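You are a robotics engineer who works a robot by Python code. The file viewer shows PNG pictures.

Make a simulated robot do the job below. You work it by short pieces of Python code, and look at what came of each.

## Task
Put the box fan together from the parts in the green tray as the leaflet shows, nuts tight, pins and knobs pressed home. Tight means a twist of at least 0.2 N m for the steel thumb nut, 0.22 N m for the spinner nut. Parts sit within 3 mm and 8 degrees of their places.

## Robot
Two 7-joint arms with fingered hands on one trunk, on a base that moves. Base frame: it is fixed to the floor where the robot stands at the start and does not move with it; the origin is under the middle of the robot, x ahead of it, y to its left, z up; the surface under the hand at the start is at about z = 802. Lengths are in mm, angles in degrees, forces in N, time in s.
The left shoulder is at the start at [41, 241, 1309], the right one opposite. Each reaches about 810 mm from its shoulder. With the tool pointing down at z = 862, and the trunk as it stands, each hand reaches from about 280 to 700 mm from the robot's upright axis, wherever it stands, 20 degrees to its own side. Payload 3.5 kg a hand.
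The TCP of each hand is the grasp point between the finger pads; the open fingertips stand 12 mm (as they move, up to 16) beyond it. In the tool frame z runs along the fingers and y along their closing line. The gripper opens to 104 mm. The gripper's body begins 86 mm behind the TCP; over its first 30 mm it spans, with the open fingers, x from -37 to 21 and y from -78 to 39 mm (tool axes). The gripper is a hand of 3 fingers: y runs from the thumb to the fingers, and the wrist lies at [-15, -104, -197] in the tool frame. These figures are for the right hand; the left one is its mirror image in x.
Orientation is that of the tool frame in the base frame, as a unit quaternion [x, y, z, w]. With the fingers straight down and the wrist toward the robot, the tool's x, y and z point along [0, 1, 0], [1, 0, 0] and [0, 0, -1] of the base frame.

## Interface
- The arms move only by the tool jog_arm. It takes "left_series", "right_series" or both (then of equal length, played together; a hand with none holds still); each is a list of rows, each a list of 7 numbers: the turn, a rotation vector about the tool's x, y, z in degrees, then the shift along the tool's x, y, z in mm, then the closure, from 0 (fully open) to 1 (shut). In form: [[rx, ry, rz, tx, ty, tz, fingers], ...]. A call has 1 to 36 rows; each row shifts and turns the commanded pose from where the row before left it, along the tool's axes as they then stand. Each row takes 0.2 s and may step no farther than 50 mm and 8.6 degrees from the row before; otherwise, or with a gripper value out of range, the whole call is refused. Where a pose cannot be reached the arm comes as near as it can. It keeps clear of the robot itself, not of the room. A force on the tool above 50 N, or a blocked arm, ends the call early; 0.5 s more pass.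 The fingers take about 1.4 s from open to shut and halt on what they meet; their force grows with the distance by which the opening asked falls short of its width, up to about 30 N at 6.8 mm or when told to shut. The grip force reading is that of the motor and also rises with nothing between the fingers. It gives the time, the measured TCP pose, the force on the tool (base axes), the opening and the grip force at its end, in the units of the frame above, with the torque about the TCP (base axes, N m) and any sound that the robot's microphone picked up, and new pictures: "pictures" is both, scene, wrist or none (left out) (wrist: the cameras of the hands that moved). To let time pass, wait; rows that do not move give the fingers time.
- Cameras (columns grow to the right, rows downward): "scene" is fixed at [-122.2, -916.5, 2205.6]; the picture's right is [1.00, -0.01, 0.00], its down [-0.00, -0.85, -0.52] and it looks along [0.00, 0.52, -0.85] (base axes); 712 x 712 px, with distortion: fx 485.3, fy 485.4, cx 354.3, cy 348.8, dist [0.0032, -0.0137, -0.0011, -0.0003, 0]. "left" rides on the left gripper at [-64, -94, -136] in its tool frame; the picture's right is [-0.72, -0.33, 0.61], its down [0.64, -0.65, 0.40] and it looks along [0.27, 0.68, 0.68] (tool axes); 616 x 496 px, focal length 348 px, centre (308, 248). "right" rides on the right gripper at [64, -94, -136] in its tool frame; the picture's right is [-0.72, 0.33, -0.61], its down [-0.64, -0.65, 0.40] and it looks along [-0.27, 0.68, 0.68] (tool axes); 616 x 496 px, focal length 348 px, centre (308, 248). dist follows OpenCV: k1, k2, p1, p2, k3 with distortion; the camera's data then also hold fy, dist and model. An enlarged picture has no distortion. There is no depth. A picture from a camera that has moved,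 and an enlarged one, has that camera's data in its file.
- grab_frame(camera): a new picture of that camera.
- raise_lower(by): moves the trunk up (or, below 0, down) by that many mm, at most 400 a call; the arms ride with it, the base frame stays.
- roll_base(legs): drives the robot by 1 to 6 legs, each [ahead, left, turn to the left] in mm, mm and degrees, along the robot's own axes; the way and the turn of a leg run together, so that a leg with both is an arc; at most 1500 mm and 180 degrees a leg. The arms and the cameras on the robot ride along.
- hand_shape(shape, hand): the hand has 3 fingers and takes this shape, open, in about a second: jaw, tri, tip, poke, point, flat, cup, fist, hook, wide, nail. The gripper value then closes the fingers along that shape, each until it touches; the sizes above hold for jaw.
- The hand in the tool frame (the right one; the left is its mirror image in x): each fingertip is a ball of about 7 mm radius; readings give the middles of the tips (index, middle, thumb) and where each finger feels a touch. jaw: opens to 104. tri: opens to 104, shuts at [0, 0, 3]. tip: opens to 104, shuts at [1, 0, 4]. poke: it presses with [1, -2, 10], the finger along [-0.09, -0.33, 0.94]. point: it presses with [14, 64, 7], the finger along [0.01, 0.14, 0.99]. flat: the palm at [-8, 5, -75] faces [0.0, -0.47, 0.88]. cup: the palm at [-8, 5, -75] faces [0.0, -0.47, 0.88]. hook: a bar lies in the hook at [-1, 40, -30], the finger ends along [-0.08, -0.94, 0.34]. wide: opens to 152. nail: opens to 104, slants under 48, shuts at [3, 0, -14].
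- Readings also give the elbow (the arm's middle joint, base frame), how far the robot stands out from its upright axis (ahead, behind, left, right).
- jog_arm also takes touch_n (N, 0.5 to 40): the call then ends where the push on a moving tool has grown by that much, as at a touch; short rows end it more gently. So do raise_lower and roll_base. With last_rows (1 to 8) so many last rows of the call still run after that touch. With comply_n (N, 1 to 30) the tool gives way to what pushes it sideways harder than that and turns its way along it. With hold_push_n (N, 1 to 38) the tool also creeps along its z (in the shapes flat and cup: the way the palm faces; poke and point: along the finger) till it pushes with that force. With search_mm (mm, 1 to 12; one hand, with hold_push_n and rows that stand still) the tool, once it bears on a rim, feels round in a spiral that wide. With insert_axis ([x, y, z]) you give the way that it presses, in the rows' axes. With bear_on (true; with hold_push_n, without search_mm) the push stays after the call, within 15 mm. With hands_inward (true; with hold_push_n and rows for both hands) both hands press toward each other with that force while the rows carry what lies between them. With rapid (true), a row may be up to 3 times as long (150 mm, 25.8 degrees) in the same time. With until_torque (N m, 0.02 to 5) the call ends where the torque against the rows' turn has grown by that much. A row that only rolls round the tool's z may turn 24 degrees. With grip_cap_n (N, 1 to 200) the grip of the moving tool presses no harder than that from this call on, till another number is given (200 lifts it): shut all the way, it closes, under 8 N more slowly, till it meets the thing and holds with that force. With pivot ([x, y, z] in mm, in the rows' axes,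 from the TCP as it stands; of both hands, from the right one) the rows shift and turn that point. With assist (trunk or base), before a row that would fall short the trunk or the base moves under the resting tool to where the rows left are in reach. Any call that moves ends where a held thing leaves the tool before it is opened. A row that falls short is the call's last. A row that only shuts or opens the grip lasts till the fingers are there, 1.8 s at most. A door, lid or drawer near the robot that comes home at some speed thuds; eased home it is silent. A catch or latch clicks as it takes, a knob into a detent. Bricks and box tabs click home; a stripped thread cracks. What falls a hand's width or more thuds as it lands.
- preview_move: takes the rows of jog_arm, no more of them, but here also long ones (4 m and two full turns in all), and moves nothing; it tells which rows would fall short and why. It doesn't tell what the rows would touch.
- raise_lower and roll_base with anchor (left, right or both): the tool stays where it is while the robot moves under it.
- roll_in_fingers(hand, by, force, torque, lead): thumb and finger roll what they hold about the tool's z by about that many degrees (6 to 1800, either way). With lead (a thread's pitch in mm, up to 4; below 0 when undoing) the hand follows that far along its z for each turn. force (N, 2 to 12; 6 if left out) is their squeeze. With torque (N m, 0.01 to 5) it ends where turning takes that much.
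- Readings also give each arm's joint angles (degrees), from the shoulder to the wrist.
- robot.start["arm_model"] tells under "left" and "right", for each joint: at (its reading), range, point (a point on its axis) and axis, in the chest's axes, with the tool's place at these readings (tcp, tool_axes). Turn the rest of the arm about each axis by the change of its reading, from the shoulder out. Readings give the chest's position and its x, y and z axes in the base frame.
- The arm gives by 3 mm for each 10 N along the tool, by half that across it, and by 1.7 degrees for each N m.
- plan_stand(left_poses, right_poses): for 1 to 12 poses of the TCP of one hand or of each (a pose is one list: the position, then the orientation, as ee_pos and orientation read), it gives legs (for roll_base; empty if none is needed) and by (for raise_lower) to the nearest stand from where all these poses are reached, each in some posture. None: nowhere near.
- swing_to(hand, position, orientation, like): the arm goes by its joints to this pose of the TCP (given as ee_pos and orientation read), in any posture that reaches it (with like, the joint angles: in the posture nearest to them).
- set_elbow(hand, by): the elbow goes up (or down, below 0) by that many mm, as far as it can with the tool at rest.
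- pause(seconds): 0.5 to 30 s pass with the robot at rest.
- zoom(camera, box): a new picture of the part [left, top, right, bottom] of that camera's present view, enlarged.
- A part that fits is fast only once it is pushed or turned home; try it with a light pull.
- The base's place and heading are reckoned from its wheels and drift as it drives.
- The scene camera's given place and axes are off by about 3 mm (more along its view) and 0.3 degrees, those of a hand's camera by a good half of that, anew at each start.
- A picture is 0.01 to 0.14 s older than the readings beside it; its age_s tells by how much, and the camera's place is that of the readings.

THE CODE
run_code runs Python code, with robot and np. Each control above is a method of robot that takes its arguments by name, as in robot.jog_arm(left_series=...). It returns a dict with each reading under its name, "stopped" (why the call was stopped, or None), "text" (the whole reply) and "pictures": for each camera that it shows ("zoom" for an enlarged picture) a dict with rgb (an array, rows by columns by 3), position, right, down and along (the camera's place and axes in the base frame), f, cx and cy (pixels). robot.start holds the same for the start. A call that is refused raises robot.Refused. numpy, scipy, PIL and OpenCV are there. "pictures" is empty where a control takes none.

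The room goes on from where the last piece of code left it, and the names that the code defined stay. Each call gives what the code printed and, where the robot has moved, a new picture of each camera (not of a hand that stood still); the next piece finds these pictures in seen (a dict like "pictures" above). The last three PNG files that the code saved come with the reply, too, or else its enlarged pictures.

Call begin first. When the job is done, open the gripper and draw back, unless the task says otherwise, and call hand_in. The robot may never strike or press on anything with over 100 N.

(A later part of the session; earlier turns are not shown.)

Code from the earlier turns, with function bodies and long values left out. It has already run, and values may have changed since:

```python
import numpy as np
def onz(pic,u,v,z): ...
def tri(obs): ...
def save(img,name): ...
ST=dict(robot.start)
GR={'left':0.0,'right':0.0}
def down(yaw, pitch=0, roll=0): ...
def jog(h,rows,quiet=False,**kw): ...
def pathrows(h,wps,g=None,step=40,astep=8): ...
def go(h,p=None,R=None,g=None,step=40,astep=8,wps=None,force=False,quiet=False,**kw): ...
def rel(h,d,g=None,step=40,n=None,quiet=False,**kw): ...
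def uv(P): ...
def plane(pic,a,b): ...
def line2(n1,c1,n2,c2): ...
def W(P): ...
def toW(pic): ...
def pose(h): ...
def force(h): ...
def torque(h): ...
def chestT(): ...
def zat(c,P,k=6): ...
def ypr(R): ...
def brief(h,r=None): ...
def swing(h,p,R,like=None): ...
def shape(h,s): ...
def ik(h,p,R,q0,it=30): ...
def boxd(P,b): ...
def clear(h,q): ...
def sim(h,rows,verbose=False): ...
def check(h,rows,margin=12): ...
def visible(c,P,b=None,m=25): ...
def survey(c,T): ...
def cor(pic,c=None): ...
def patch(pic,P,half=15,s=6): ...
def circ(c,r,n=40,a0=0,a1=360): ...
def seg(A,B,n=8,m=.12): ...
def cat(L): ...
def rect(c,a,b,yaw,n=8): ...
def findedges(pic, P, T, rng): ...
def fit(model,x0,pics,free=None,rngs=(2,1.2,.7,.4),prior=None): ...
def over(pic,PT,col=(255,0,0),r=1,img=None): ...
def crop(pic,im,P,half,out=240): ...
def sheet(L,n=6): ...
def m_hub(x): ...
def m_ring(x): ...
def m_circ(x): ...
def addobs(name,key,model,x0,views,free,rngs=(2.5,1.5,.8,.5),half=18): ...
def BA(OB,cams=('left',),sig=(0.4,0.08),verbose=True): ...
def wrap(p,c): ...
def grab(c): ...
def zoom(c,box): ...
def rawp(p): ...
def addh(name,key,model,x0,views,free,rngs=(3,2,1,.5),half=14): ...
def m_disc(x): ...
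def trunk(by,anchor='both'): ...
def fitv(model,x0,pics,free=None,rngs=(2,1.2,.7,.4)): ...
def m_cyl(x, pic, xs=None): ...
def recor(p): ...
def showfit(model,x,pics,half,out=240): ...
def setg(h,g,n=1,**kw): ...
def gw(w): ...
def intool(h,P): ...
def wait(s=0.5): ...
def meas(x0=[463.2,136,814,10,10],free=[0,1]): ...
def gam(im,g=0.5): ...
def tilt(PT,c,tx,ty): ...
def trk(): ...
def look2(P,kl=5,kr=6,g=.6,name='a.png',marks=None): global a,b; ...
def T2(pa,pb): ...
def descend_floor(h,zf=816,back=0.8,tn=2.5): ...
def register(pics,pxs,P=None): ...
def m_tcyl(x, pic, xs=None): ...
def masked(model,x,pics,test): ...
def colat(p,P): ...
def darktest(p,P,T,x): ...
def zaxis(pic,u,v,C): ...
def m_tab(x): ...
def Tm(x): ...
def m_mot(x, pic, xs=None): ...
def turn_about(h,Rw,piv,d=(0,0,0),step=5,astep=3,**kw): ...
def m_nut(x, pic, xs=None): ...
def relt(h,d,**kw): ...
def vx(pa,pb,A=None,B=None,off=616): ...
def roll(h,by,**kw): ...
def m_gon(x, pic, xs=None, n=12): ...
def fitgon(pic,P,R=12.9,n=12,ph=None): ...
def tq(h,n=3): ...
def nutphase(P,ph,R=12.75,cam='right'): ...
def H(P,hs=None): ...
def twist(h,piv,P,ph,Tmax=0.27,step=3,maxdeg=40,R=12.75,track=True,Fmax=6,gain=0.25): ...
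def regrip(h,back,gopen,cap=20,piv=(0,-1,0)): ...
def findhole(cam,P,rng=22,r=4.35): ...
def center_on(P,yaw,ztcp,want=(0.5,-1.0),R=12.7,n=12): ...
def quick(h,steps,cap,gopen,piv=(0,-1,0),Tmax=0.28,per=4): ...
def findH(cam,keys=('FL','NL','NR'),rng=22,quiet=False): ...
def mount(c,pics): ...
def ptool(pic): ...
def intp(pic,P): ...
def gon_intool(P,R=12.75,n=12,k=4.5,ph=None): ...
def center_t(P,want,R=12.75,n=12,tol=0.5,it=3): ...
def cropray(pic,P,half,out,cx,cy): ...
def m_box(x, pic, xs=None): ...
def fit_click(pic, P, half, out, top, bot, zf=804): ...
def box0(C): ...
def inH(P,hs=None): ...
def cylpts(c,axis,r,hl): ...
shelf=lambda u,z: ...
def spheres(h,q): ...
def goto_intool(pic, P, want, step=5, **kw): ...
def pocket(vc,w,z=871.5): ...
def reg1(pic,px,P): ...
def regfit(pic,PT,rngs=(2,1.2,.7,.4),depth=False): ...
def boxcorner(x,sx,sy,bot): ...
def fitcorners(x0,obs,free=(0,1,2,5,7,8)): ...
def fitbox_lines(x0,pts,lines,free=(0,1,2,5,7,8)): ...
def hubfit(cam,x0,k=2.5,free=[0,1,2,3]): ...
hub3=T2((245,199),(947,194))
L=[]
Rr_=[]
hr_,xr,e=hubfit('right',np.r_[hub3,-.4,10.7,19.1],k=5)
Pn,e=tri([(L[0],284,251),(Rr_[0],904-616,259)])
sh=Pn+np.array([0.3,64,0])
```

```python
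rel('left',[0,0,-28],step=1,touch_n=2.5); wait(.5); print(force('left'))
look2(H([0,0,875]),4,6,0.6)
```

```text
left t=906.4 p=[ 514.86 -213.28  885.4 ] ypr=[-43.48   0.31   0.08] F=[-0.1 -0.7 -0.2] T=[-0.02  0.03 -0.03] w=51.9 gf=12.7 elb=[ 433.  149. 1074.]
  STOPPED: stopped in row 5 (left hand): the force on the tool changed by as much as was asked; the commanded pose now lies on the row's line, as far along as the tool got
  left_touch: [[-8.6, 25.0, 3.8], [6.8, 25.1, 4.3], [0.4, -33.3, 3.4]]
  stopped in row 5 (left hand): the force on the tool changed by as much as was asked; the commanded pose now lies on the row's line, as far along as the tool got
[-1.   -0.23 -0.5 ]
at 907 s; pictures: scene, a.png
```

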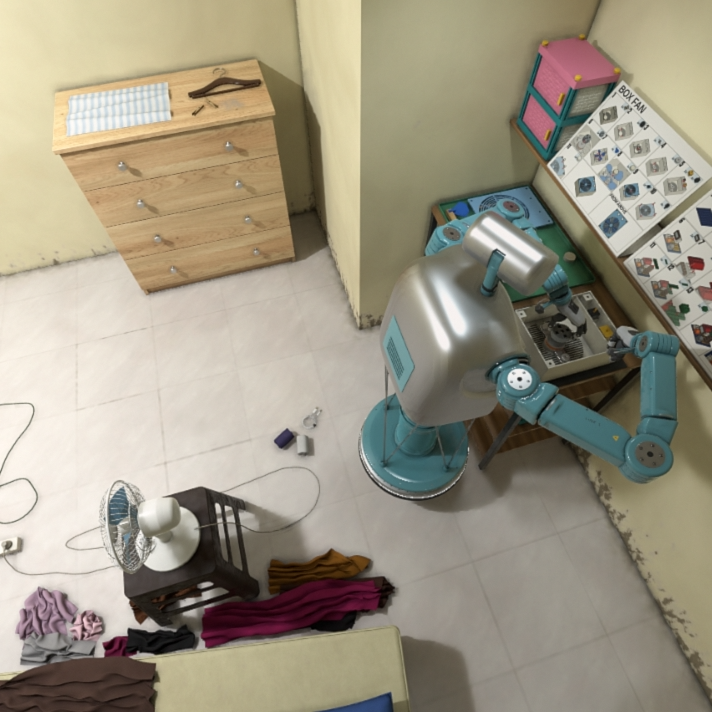

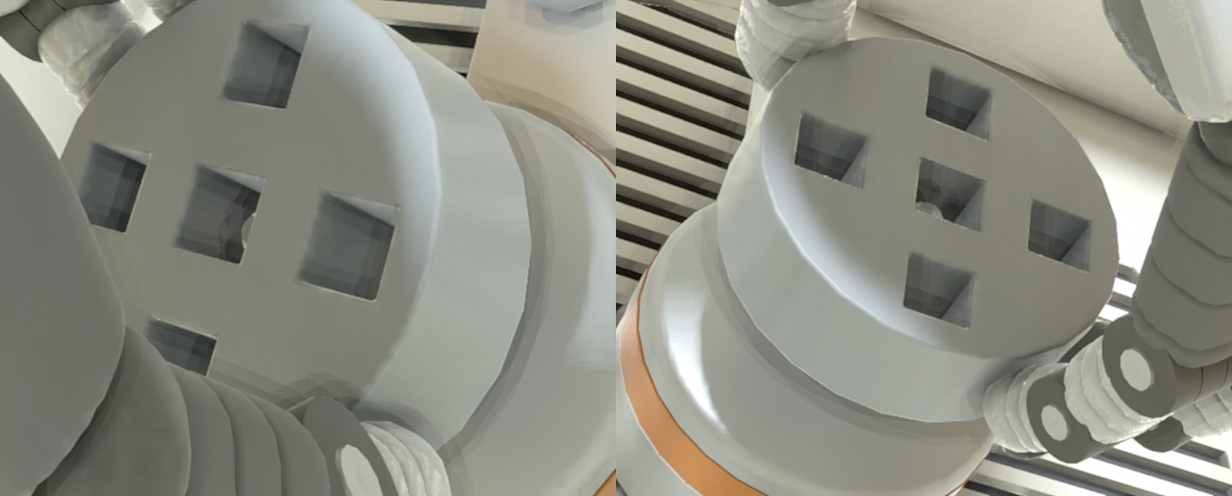

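```python
look2(H([0,0,887]),14,20,0.5)
```

```text
at 907 s; pictures: a.png
```

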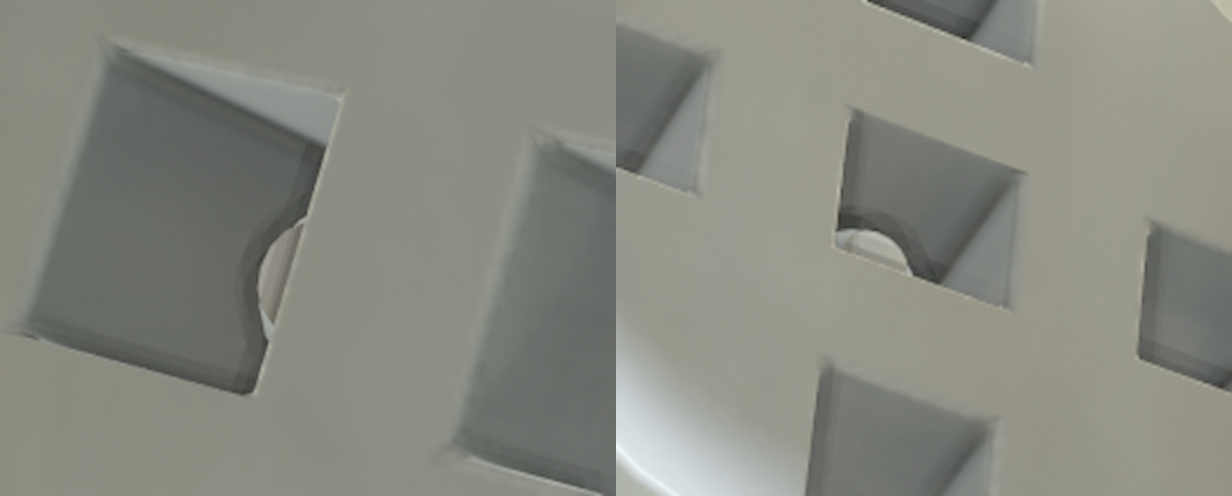

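```python
t3=T2((300,283),(876,256)); c3=T2((181,215),(930,208)); print(t3-c3)
```

```text
[ 509.7  -209.77  885.55] [1.71, 1.71]
[ 510.36 -210.24  892.08] [1.58, 1.58]
[-0.67  0.47 -6.53]
at 907 s; pictures: none, as the robot has not moved
```

```python
rel('left',[-0.8,0.6,0.8],step=1,quiet=True); wait(.5)
rel('left',[0,0,-26],step=1,touch_n=4); wait(.5); print(force('left'))
look2(H([0,0,870]),4,6,0.6)
```

```text
left t=913.7 p=[ 513.61 -212.92  866.3 ] ypr=[-43.48   0.41   0.02] F=[ 0.1 -0.   1.5] T=[-0.01  0.   -0.01] w=51.1 gf=11.5 elb=[ 430.  150. 1064.]
  STOPPED: stopped in row 25 (left hand): the force on the tool changed by as much as was asked; the commanded pose now lies on the row's line, as far along as the tool got
  left_touch: [[-7.6, 25.3, 4.0], [7.6, 24.8, 2.6], [0.0, -34.3, 3.4]]
  stopped in row 25 (left hand): the force on the tool changed by as much as was asked; the commanded pose now lies on the row's line, as far along as the tool got
[-0.52  0.36  1.2 ]
at 914 s; pictures: scene, left, a.png
```

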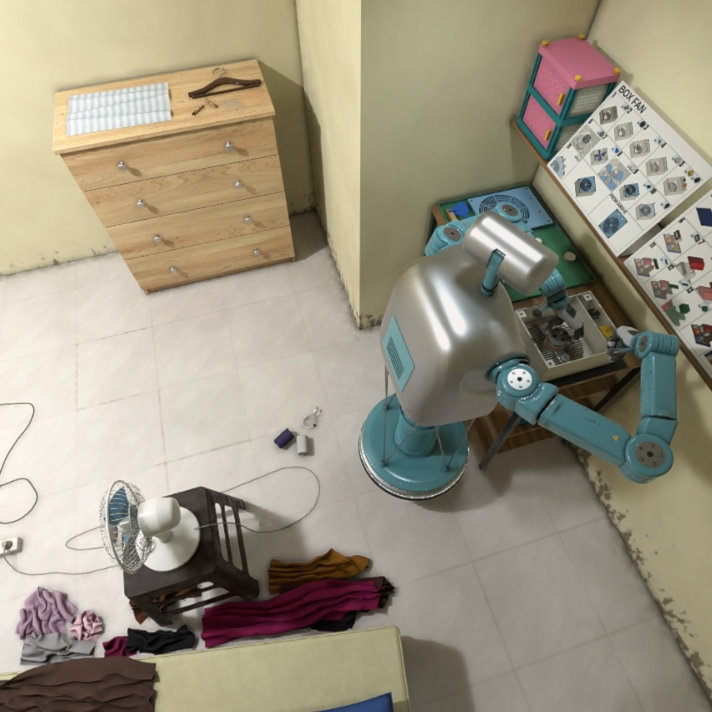

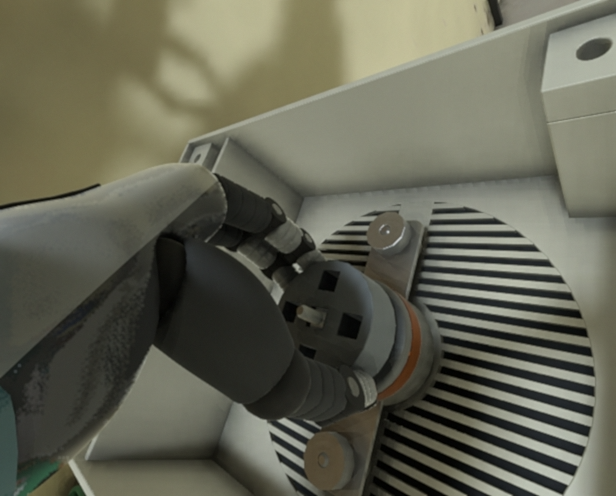

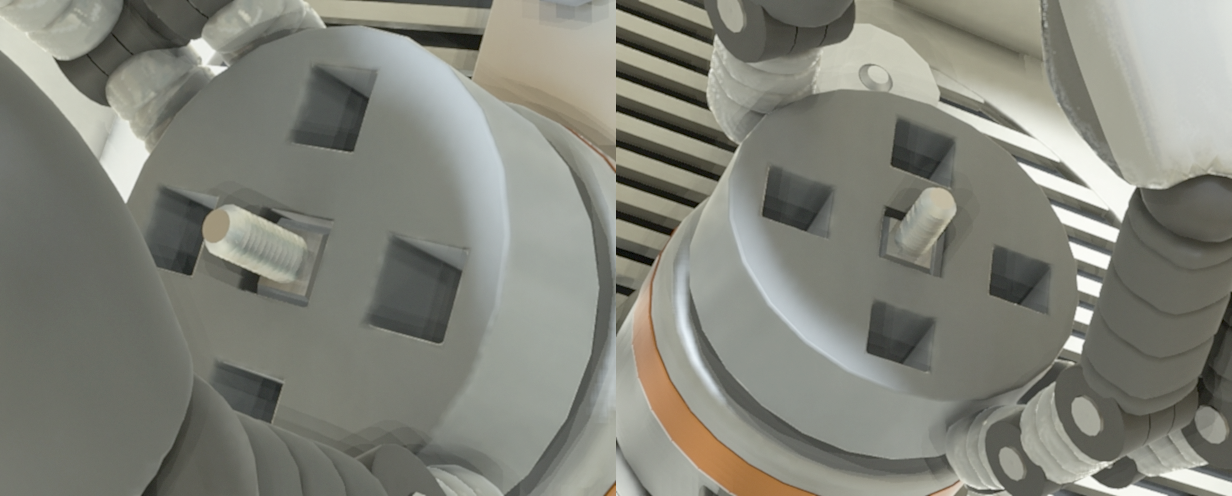

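```python
setg('left',0.25); wait(.5)
rel('left',[0,0,45],step=10,touch_n=4); wait(.5)
hl,xl,e=hubfit('left',np.r_[H([0,0,870]),-.4,10.7,19.1],k=3); print(xl,e)
hr_,xr,e=hubfit('right',np.r_[509,-212,870,-.4,10.7,19.1],k=5); print(xr,e)
save(np.hstack([over(hl,m_hub(xl),img=gam(hl['rgb'],.6),r=.8),over(hr_,m_hub(xr),img=gam(hr_['rgb'],.6),r=.8)]),'a.png')
go('left',wps=[((512,-213,950),down(-44,0,0)),((540,100,950),down(-44,0,0))],step=30)
trunk(75)
go('left',(520,260,930),down(-45,0,0),step=30); wait(.5)
bl1=grab('left'); save(gam(bl1['rgb'],.7),'b.png')
```

```text
w 77.4 gf 0.0 tips [[-9.0, 45.4, 4.0], [8.2, 45.7, 4.2], [0.2, -47.5, 2.6]] {'left_mean force': [0.11, 0.03, 0.68], 'right_mean force': [0.06, 0.11, -0.1]}
left t=918.2 p=[ 514.45 -212.53  908.3 ] ypr=[-43.58   0.26  -0.02] F=[0.1 0.2 0.7] T=[-0.02 -0.01  0.  ] w=76.7 gf=0.1 elb=[ 437.  151. 1087.]
[ 512.04 -209.75  870.92   -1.06   10.7    19.1 ] 0.06511307194986833
[ 509.44 -209.04  868.96   -1.08   10.7    19.1 ] 0.04043996025808499
left t=921.8 p=[539.59  99.73 954.  ] ypr=[-44.15  -0.04   0.16] F=[-0.3 -0.8 -0.7] T=[ 0.   -0.02  0.03] w=76.7 gf=0.1 elb=[ 236.  326. 1134.]
left t=923.6 p=[540.36  98.78 954.2 ] ypr=[-43.99  -0.2    0.12] F=[-0.6 -0.9 -0.5] T=[-0.    0.03  0.  ] w=76.7 gf=0.1 elb=[ 236.  319. 1194.]
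right t=923.6 p=[ 519.85 -384.17 1019.1 ] ypr=[59.98 -2.64 -0.09] F=[-0.2 -1.1  1. ] T=[0.   0.01 0.  ] w=10.0 gf=0.0 elb=[ 307. -694. 1232.]
chest [ 115.17 -206.03 1221.1 ]
left t=925.2 p=[519.91 262.56 929.6 ] ypr=[-45.17   0.06   0.1 ] F=[-0.2  0.1  0.5] T=[0.   0.01 0.  ] w=76.7 gf=0.1 elb=[ 189.  333. 1205.]
at 926 s; pictures: scene, left, a.png, b.png
```

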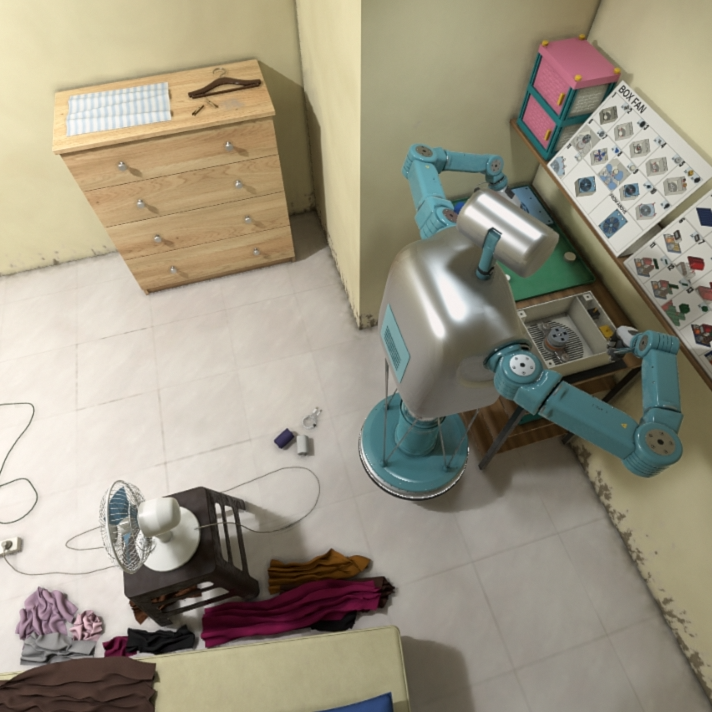

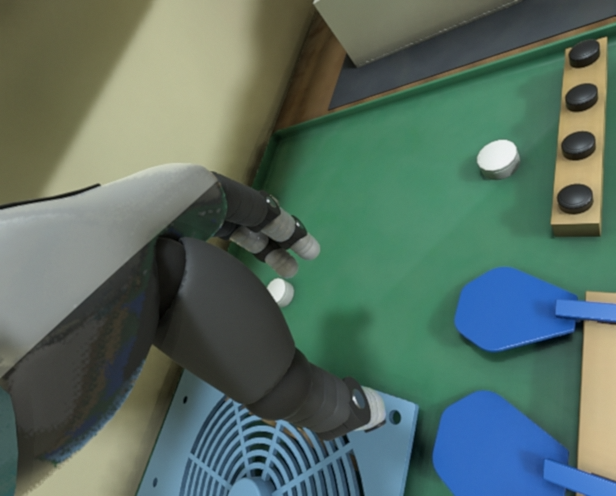

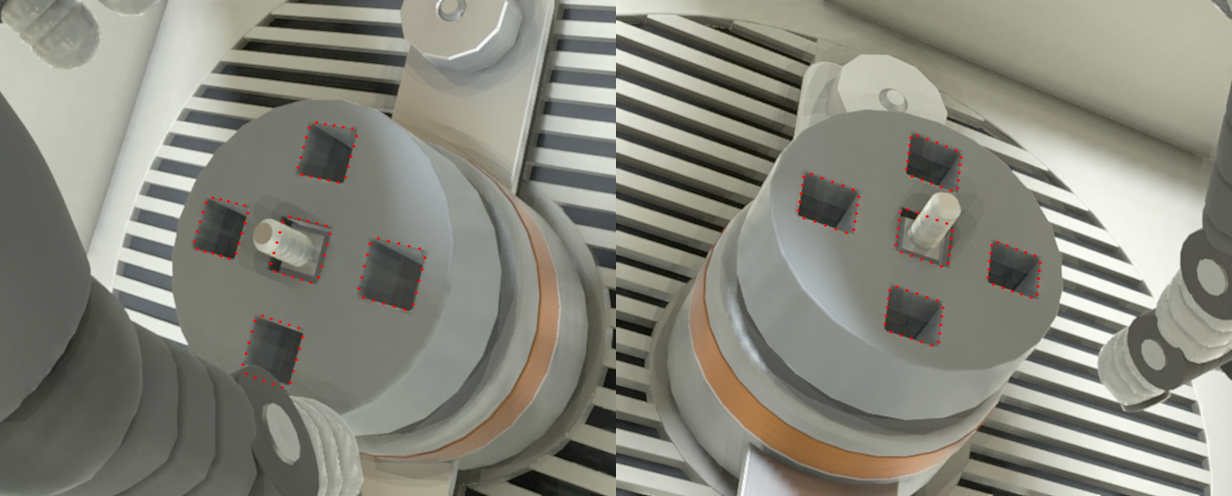

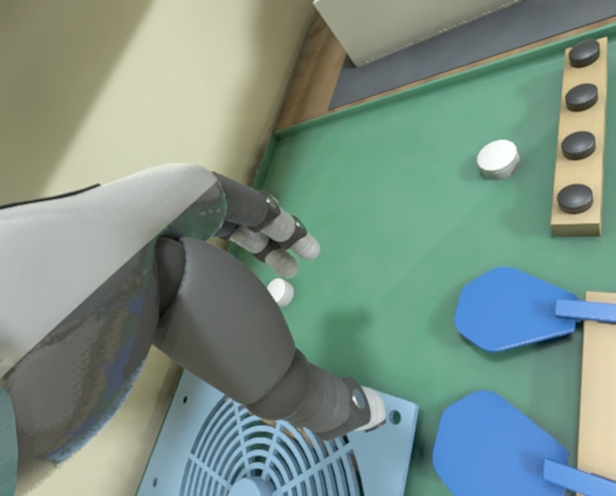

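```python
def test(h,wps):
    rows=pathrows(h,wps,None,50,8.5)
    w,e,q=sim(h,rows)
    big=pathrows(h,wps,None,150,25)
    t=robot.preview_move(**{h+'_series':big})['text'] if len(big)<=36 else 'n/a'
    print(np.round(wps[-1][0]),np.round(ypr(wps[-1][1])),w,round(e,1),q.round(0),t[:150])
for v in(218,306,394,482):
    test('left',[((445,v,930),down(-90)),((445,v,838),down(-90))])
    test('left',[((480,v,930),down(20)),((445,v,930),down(90)),((445,v,838),down(90))])
for y,d in((-90,(30,0)),(0,(0,30)),(0,(0,-30)),(-90,(-30,0))):
    test('left',[((500,100,950),down(y)),((511+d[0],-210+d[1],950),down(y)),((511+d[0],-210+d[1],880),down(y))])
```

```text
[445 218 838] [-90.  -0.   0.] (63, 'knuck', 'table', 7) 0.0 [  63.   79.  -86.   84.  128.  -63. -103.] every row is in reach
left fingertips at the last pose, as now bent (base frame): [[374.0, 287.0, 834.0], [391.0, 291.0, 834.0], [357.0, 378.0, 835.0]
[445 218 838] [90. -0.  0.] (63, 'knuck', 'table', 18) 0.3 [  62.   69.  -88.  117.   43. -100.  145.] every row is in reach
left fingertips at the last pose, as now bent (base frame): [[366.0, 379.0, 834.0], [349.0, 375.0, 834.0], [383.0, 288.0, 835.0]
[445 306 838] [-90.  -0.   0.] (63, 'knuck', 'table', 7) 0.1 [  62.   76.  -84.   62.  133.  -76. -119.] every row is in reach
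left fingertips at the last pose, as now bent (base frame): [[350.0, 372.0, 834.0], [367.0, 376.0, 834.0], [333.0, 463.0, 835.0]
[445 306 838] [90. -0.  0.] (63, 'knuck', 'table', 18) 0.2 [ 64.  78. -90. 109.  43. -87. 134.] every row is in reach
left fingertips at the last pose, as now bent (base frame): [[342.0, 463.0, 834.0], [325.0, 460.0, 834.0], [359.0, 373.0, 835.0]
[445 394 838] [-90.  -0.   0.] (13, 'wrist', 'wall', 5) 7.5 [  64.   59.  -79.   15.  127.  -97. -140.] left hand would fall short: row 3 (row 3: the arm is stretched; short by 46.0 mm and 0.0 degrees; the last pose is in reach with the trunk moved by -1
[445 394 838] [90. -0.  0.] (63, 'knuck', 'table', 18) 0.3 [ 61.  83. -87.  97.  45. -74. 122.] every row is in reach
left fingertips at the last pose, as now bent (base frame): [[318.0, 548.0, 834.0], [301.0, 544.0, 834.0], [335.0, 457.0, 835.0]
[445 482 838] [-90.  -0.   0.] (-17, 'wrist', 'wall', 5) 65.4 [  57.   61.  -36.   17.   87.  -94. -132.] left hand would fall short: row 2, 3 (row 2: the arm is stretched; short by 79.0 mm and 15.0 degrees; no clear posture reaches the last pose from here
[445 482 838] [90. -0.  0.] (31, 'knuck', 'wall', 14) 0.1 [ 58.  83. -83.  78.  49. -62. 107.] every row is in reach
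left fingertips at the last pose, as now bent (base frame): [[294.0, 633.0, 834.0], [277.0, 629.0, 834.0], [311.0, 542.0, 835.0]
[ 541 -210  880] [-90.  -0.   0.] (19, 'wrist', 'shelf', 12) 0.0 [ 77.  24. -88.  86.  92. -50. -35.] every row is in reach
left fingertips at the last pose, as now bent (base frame): [[583.0, -98.0, 876.0], [601.0, -94.0, 876.0], [567.0, -7.0, 877.0]]
[ 511 -180  880] [ 0. -0.  0.] (88, 'cam', 'housing', 13) 0.2 [ 69.  22. -90. 115.  25. -93.  92.] every row is in reach
left fingertips at the last pose, as now bent (base frame): [[588.0, -28.0, 876.0], [584.0, -10.0, 876.0], [497.0, -44.0, 877.0]
[ 511 -240  880] [ 0. -0.  0.] (88, 'cam', 'housing', 14) 0.2 [ 70.  10. -91. 105.  26. -95.  94.] every row is in reach
left fingertips at the last pose, as now bent (base frame): [[605.0, -86.0, 876.0], [601.0, -68.0, 876.0], [514.0, -102.0, 877.0
[ 481 -210  880] [-90.  -0.   0.] (60, 'wrist', 'shelf', 5) 0.0 [ 76.  29. -91. 102.  82. -48. -20.] every row is in reach
left fingertips at the last pose, as now bent (base frame): [[526.0, -114.0, 876.0], [543.0, -110.0, 876.0], [509.0, -23.0, 877.
at 926 s; pictures: scene
```

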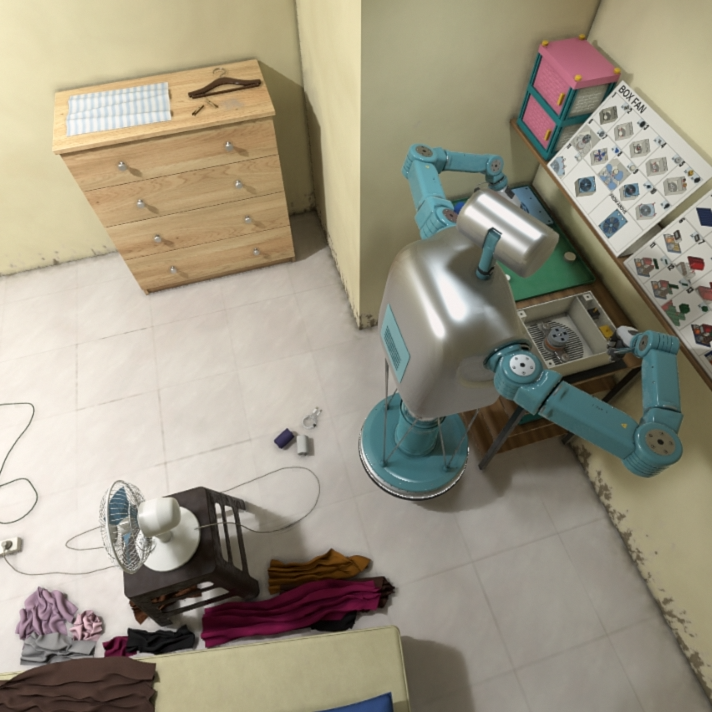

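```python
shape('left','jaw'); setg('left',0.65)
go('left',(470,218,900),down(-45),step=25); wait(.5)
b1=zat('left',[445,218,828],2.2)
go('left',(445,218,885),down(-90),step=25); wait(.5)
b2=zat('left',[445,218,828],2.2)
save(np.hstack([gam(b1['rgb'],.8),gam(b2['rgb'],.8)]),'a.png')
```

```text
left t=926.6 p=[517.77 260.89 929.8 ] ypr=[-45.07   0.06   0.1 ] F=[ 0.4 -1.3  0.3] T=[ 0.01 -0.01  0.01] w=98.7 gf=0.0 elb=[ 185.  337. 1204.]
[[-5.4, 58.1, 2.8], [10.7, 57.6, 3.9], [0.1, -59.5, 2.3]]
w 35.3 gf 0.0 tips [[-6.9, 23.6, 3.9], [11.7, 25.7, 3.7], [0.0, -24.5, 3.0]] {'left_mean force': [0.08, -0.11, 0.26], 'right_mean force': [-0.01, -0.03, -0.09]}
left t=929.6 p=[473.95 218.73 902.3 ] ypr=[-45.07  -0.08   0.31] F=[-0.1 -1.1  1.1] T=[ 0.03  0.   -0.02] w=37.1 gf=0.0 elb=[ 157.  340. 1215.]
left t=931.6 p=[445.55 219.08 882.9 ] ypr=[-90.13   0.08  -0.24] F=[-0.  -0.4 -0.8] T=[0.   0.01 0.02] w=37.1 gf=0.1 elb=[ 203.  331. 1188.]
at 932 s; pictures: scene, left, a.png
```

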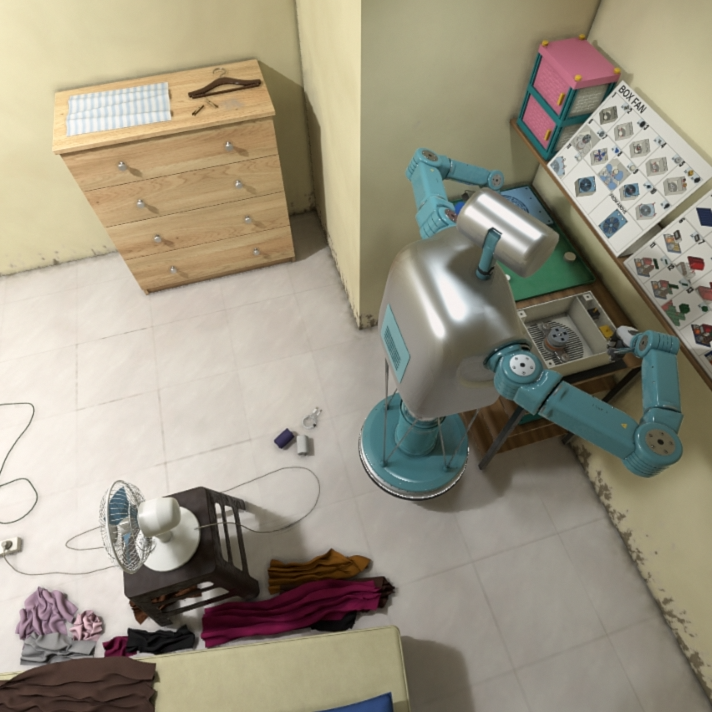

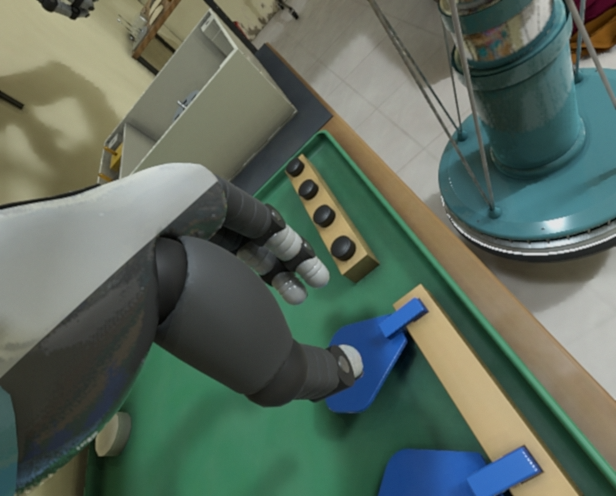

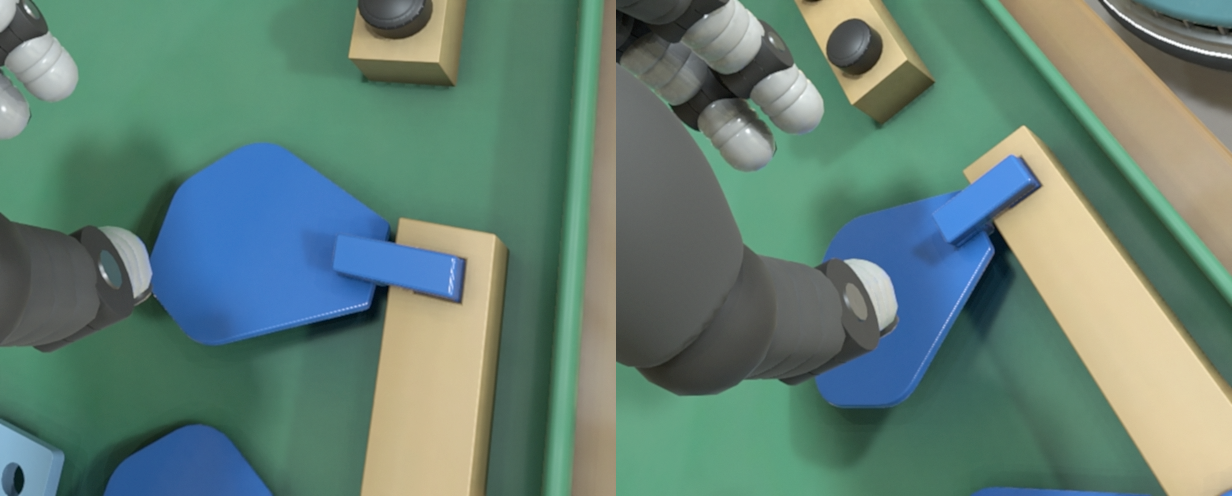

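```python
def T(p1,q1,p2,q2,off=616):
    P,e=tri([(p1,*q1),(p2,q2[0]-off,q2[1])]); print(P,e); return P
print('bar outer top R',end=' ');T(b1,(337,236),b2,(933,213))
print('bar outer top L',end=' ');T(b1,(334,270),b2,(949,243))
print('bar inner top R',end=' ');T(b1,(456,257),b2,(1012,156))
print('bar inner top L',end=' ');T(b1,(453,297),b2,(1033,182))
print('wood far R',end=' ');T(b1,(400,219),b2,(963,172))
print('wood near R',end=' ');T(b1,(497,235),b2,(1025,126))
print('plate root L',end=' ');T(b1,(369,304),b2,(992,248))
print('plate wide L',end=' ');T(b1,(210,345),b2,(895,405))
print('plate wide R',end=' ');T(b1,(262,143),b2,(858,218))
b3=zat('left',[425,218,828],6)
go('left',(425,190,880),down(-90,-25,0),step=15); wait(.5)
b4=zat('left',[425,218,828],5)
save(np.hstack([gam(b3['rgb'],.8),gam(b4['rgb'],.8)]),'a.png')
```

```text
bar outer top R [436.06 214.01 833.21] [0.1, 0.1]
bar outer top L [437.03 222.11 829.86] [0.43, 0.43]
bar inner top R [409.86 212.82 829.83] [0.42, 0.42]
bar inner top L [409.52 221.95 829.45] [0.29, 0.29]
wood far R [424.25 205.65 825.88] [0.42, 0.42]
wood near R [402.95 205.17 824.62] [0.39, 0.39]
plate root L [428.99 227.88 824.94] [0.37, 0.37]
plate wide L [468.89 248.95 829.4 ] [2.53, 2.53]
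plate wide R [466.38 188.99 815.31] [2.56, 2.56]
left t=933.2 p=[423.81 188.27 880.  ] ypr=[-89.84 -25.2    0.08] F=[-0.2  0.3  0.4] T=[0.03 0.02 0.01] w=37.1 gf=0.1 elb=[ 208.  327. 1193.]
at 934 s; pictures: scene, left, a.png
```

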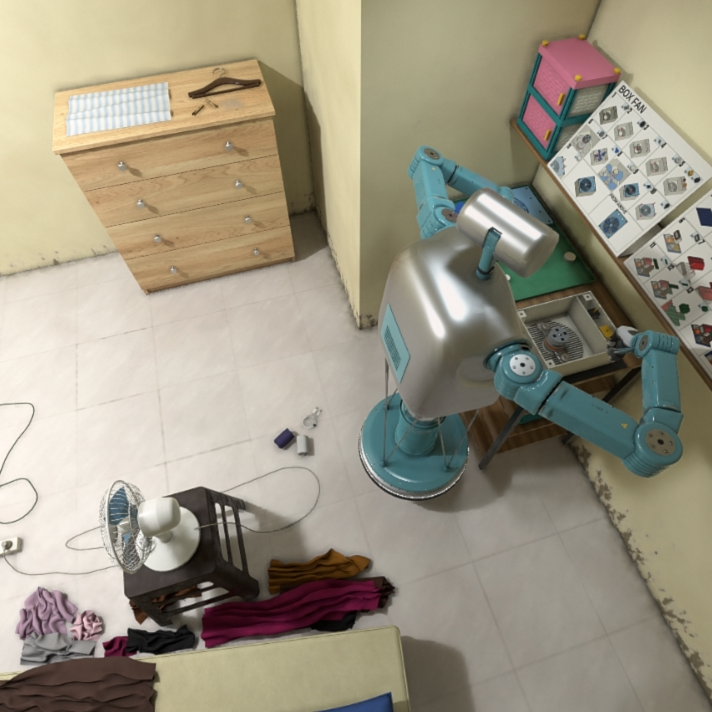

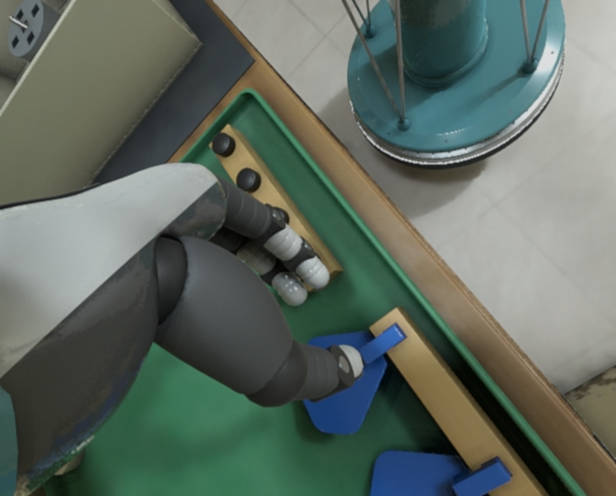

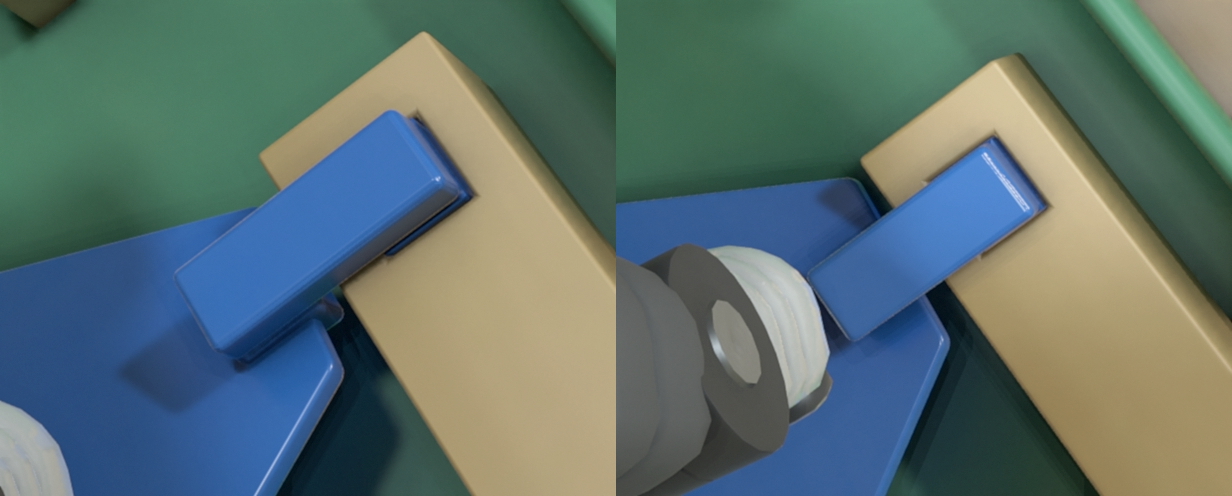

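```python
go('left',(416,217.5,875),down(-90,0,0),step=15)
shape('left','nail')
pics=[]
for g in(0.6,0.75,0.82,0.9,1.0):
    setg('left',g,grip_cap_n=5); wait(.5)
    if g in(.82,1.0):
        p,R=pose('left'); pics.append(zat('left',p+R.apply([0,0,-10]),4))
save(np.hstack([gam(p_['rgb'],.8) for p_ in pics]),'a.png')
```

```text
left t=935.0 p=[416.45 218.47 874.3 ] ypr=[-89.9    0.07  -0.36] F=[0.1 0.2 0.4] T=[-0.01  0.    0.01] w=37.1 gf=0.0 elb=[ 181.  332. 1198.]
left t=935.9 p=[416.31 217.99 874.3 ] ypr=[-90.02  -0.05  -0.34] F=[-0.3 -0.2  0.3] T=[-0.01 -0.02  0.01] w=90.5 gf=0.0 elb=[ 181.  332. 1198.]
[[0.4, 55.3, 2.6], [9.3, -2.9, -46.1], [-0.2, -58.1, 2.1]]
w 41.8 gf 0.2 tips [[-1.9, 28.7, -13.6], [9.0, -3.7, -45.8], [-0.9, -28.7, -14.4]] {'left_mean force': [-0.01, 0.03, 0.09], 'right_mean force': [0.06, 0.36, -0.08]}
w 26.4 gf 0.2 tips [[-2.2, 20.2, -13.9], [8.7, -3.6, -48.7], [-2.0, -21.2, -15.4]] {'left_mean force': [-0.1, -0.05, 0.24], 'right_mean force': [-0.03, 0.36, -0.11]}
w 18.9 gf 0.1 tips [[-3.4, 16.1, -13.7], [9.0, -4.7, -48.0], [-2.4, -17.6, -15.8]] {'left_mean force': [0.12, -0.05, 0.02], 'right_mean force': [-0.07, 0.1, 0.07]}
w 11.2 gf 0.2 tips [[-4.5, 10.8, -13.6], [9.0, -4.3, -48.4], [-3.5, -13.3, -15.8]] {'left_mean force': [0.05, -0.15, 0.09], 'right_mean force': [0.24, -0.22, -0.09]}
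w 0.3 gf 5.1 tips [[-4.1, 5.1, -12.7], [8.4, -3.9, -48.1], [-2.3, -6.8, -14.1]] {'left_mean force': [-0.04, 0.13, 0.25], 'right_mean force': [-0.29, 0.22, 0.08]}
at 945 s; pictures: scene, left, a.png
```

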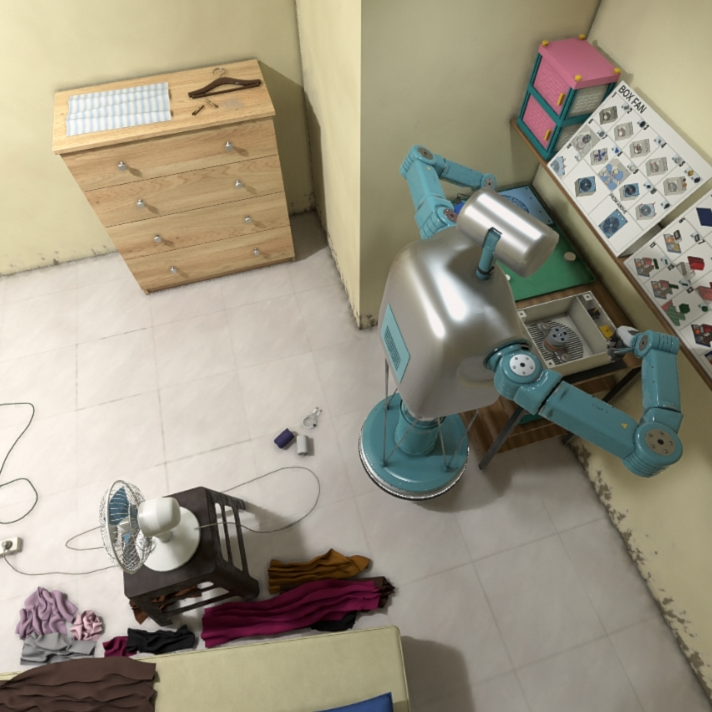

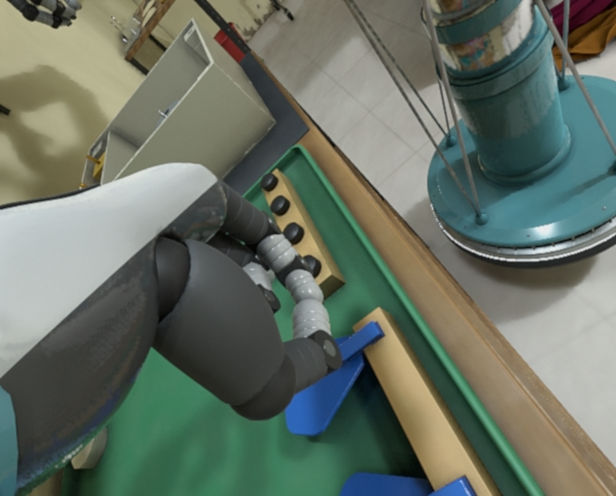

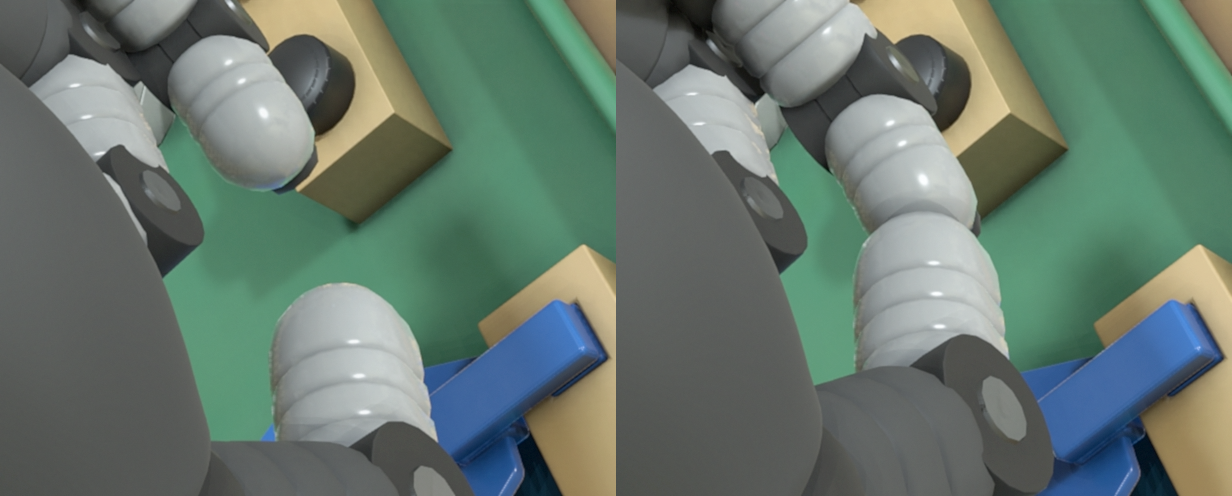

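```python
for q1,q2 in [((417,111),(997,131)),((478,196),(1052,206)),((387,258),(982,260)),((260,156),(861,162)),((425,33),(1003,58)),((172,274),(808,277)),((218,352),(851,340)),((392,111),(986,143)),((440,178),(1035,206))]:
    T(b3,q1,b4,q2)
pn=pics[0]
for z in(824,825,826):
  print(z,[onz(pn,*q,z).round(1) for q in[(574,298),(609,357),(553,398)]],[onz(b3,*q,z).round(1) for q in[(417,111),(478,196),(387,258)]])
```

```text
[408.9  212.31 826.76] [0.35, 0.35]
[409.1  222.93 826.47] [0.46, 0.46]
[419.54 223.26 827.94] [0.57, 0.57]
[424.94 205.66 826.53] [0.6, 0.6]
[403.34 205.81 826.12] [0.08, 0.08]
[437.84 213.04 831.53] [0.47, 0.47]
[438.28 221.91 830.19] [0.61, 0.61]
[410.21 212.75 830.51] [0.2, 0.2]
[410.   221.68 831.36] [0.13, 0.13]
824 [array([408.5, 211.2, 824. ]), array([408.4, 222.1, 824. ]), array([419. , 222.1, 824. ])] [array([408.9, 210.9, 824. ]), array([409. , 221.9, 824. ]), array([419.7, 221.5, 824. ])]
825 [array([408.3, 211.8, 825. ]), array([408.1, 222.6, 825. ]), array([418.6, 222.6, 825. ])] [array([408.8, 211.5, 825. ]), array([408.8, 222.4, 825. ]), array([419.5, 222. , 825. ])]
826 [array([408. , 212.3, 826. ]), array([407.9, 223. , 826. ]), array([418.3, 223.1, 826. ])] [array([408.7, 212. , 826. ]), array([408.7, 222.8, 826. ]), array([419.3, 222.5, 826. ])]
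at 945 s; pictures: none, as the robot has not moved
```

```python
setg('left',0.81); wait(.5)
R=down(-90)
go('left',(419.7,216.5,840),R,step=10,quiet=True)
go('left',(419.7,216.5,825),R,step=2,touch_n=2.5); wait(.5)
print(ST.get('left_tips'),[k for k in ST])
a=zat('left',[418,217.4,830],4); save(gam(a['rgb'],.8),'a.png')
```

```text
w 18.8 gf 0.1 tips [[-3.9, 17.8, -13.1], [8.6, -3.8, -47.6], [-3.0, -18.2, -15.1]] {'left_mean force': [0.1, 0.09, -0.5], 'right_mean force': [0.07, 0.03, 0.06]}
left t=949.9 p=[420.65 214.98 827.7 ] ypr=[-90.02   0.03   0.23] F=[-1.  -1.1 -1. ] T=[ 0.01 -0.02 -0.01] w=18.8 gf=0.1 elb=[ 204.  328. 1179.]
None ['stopped', 'text', 'time_s', 'left_ee_pos', 'left_orientation', 'left_contact_force', 'left_wrist_torque', 'left_grip_width', 'left_grip_force', 'left_shape', 'left_fingertips', 'left_joint angles', 'left_elbow', 'right_ee_pos', 'right_orientation', 'right_contact_force', 'right_wrist_torque', 'right_grip_width', 'right_grip_force', 'right_shape', 'right_fingertips', 'right_joint angles', 'right_elbow', 'trunk travel left (down, up)', 'robot x, y, heading', 'stands out', 'chest position', 'chest axes', 'pictures', 'arm_model', "left joints allow a turn about the tool's z of", 'the left forearm leant on something, up to 25 N', 'stops so far', 'stopped in row 5 (left hand)', 'left hand out of reach, approached as far as the arm can', 'the left forearm leant on something, up to 6 N', "right joints allow a turn about the tool's z of", 'left_mean force', 'right_mean force', 'left_touch', 'stopped in row 8 (left hand)', 'stopped in row 9 (left hand)', 'stopped in row 24 (left hand)', 'stopped in row 10 (left hand)', 'stopped in row 7 (left hand)', 'fingers rolled', 'strokes', 'stopped in row 1 (left hand)', 'stopped in row 17 (left hand)',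 'stopped in row 11 (left hand)', 'stopped in row 12 (left hand)', 'stopped in row 25 (left hand)']
at 950 s; pictures: scene, left, a.png
```

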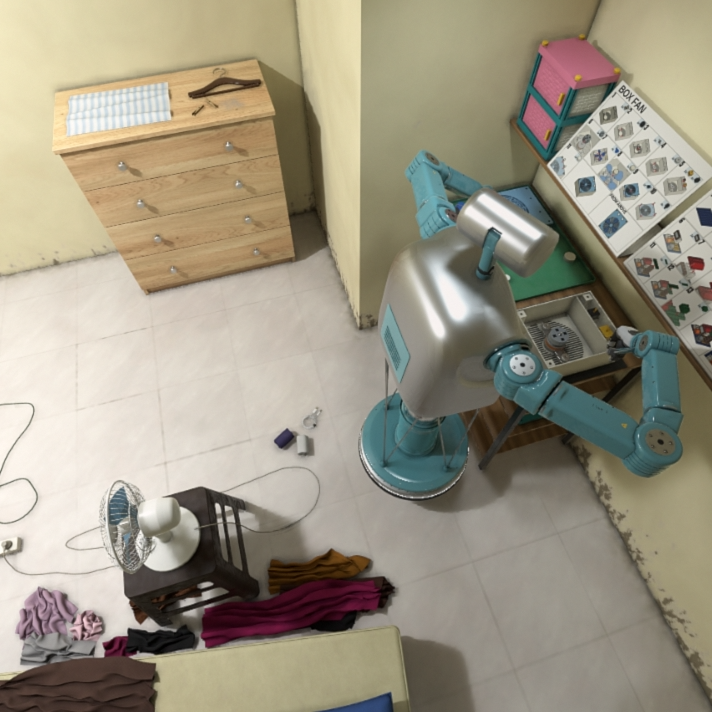

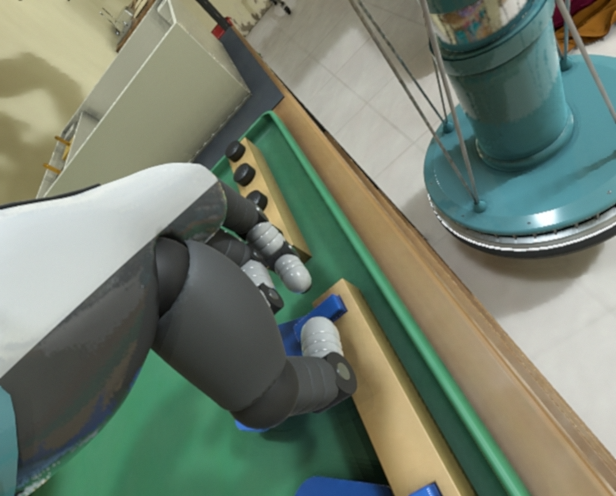

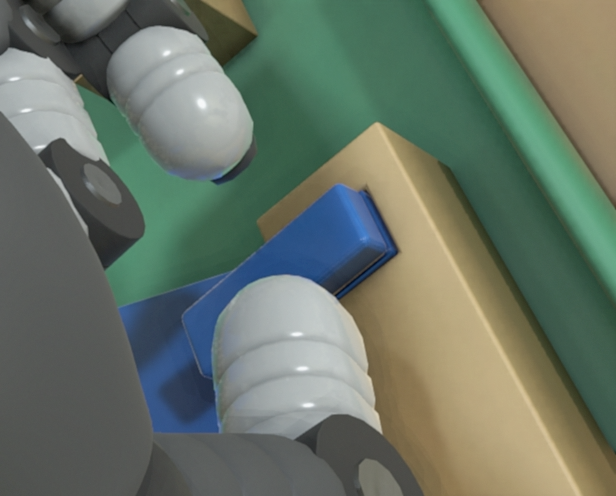

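```python
def m_sq(x): return rect(x[:3],x[4],x[4],x[3],5)
C=np.array([onz(a,*q,825.5) for q in[(368,185),(398,251),(339,298)]]); c=(C[0]+C[2])/2; print(C,c,intp(a,c))
tp=np.array(ST['left_fingertips']); print(tp)
```

```text
[[408.94 212.35 825.5 ]
 [409.43 222.58 825.5 ]
 [419.04 222.6  825.5 ]] [413.99 217.48 825.5 ] [-7.46 -1.32  2.03]
[[ -3.9  17.8 -13.1]
 [  8.6  -3.8 -47.6]
 [ -3.  -18.2 -15.1]]
at 950 s; pictures: none, as the robot has not moved
```

```python
rel('left',[-1.5,1.3,-1.5],step=1,quiet=True)
setg('left',0.85); wait(.5)
r=jog('left',[[0,0,0,0,0,0,GR['left']]]*8,hold_push_n=3)
a=zat('left',[418,217.4,830],4)
r=jog('left',[[0,0,0,0,0,0,1.0]]*5,hold_push_n=3,grip_cap_n=6); GR['left']=1.0
print(ST['left_fingertips'])
b=zat('left',[418,217.4,830],4); save(np.hstack([gam(a['rgb'],.8),gam(b['rgb'],.8)]),'a.png')
```

```text
w 16.9 gf 0.1 tips [[-2.6, 14.8, -14.0], [8.8, -4.1, -47.5], [-4.0, -14.7, -15.7]] {'left_mean force': [-0.09, 0.33, 0.6], 'right_mean force': [0.1, 0.02, 0.08]}
left t=954.6 p=[418.72 216.58 816.  ] ypr=[-90.02   0.02   0.11] F=[0.9 0.5 1. ] T=[ 0.    0.   -0.03] w=16.6 gf=0.1 elb=[ 209.  325. 1175.]
  left_mean force: [0.19, -0.02, -0.16]
  left_touch: [None, None, [-2.4, -13.7, -7.1]]
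  right_mean force: [0.07, -0.17, 0.02]
left t=956.1 p=[419.44 214.39 815.7 ] ypr=[-90.02   0.02   0.11] F=[ 0.8 -1.4  1. ] T=[0.02 0.01 0.02] w=7.1 gf=5.8 elb=[ 209.  325. 1175.]
  STOPPED: stopped in row 1 (left hand): the held thing left the tool; the commanded pose is now the measured one
  left_touch: [[-0.6, 4.6, -9.2], None, [-1.4, -6.1, -9.5]]
  stopped in row 1 (left hand): the held thing left the tool; the commanded pose is now the measured one
[[-4.1, 10.3, -14.7], [9.0, -3.4, -52.6], [-3.4, -12.2, -16.7]]
at 956 s; pictures: scene, left, a.png
```

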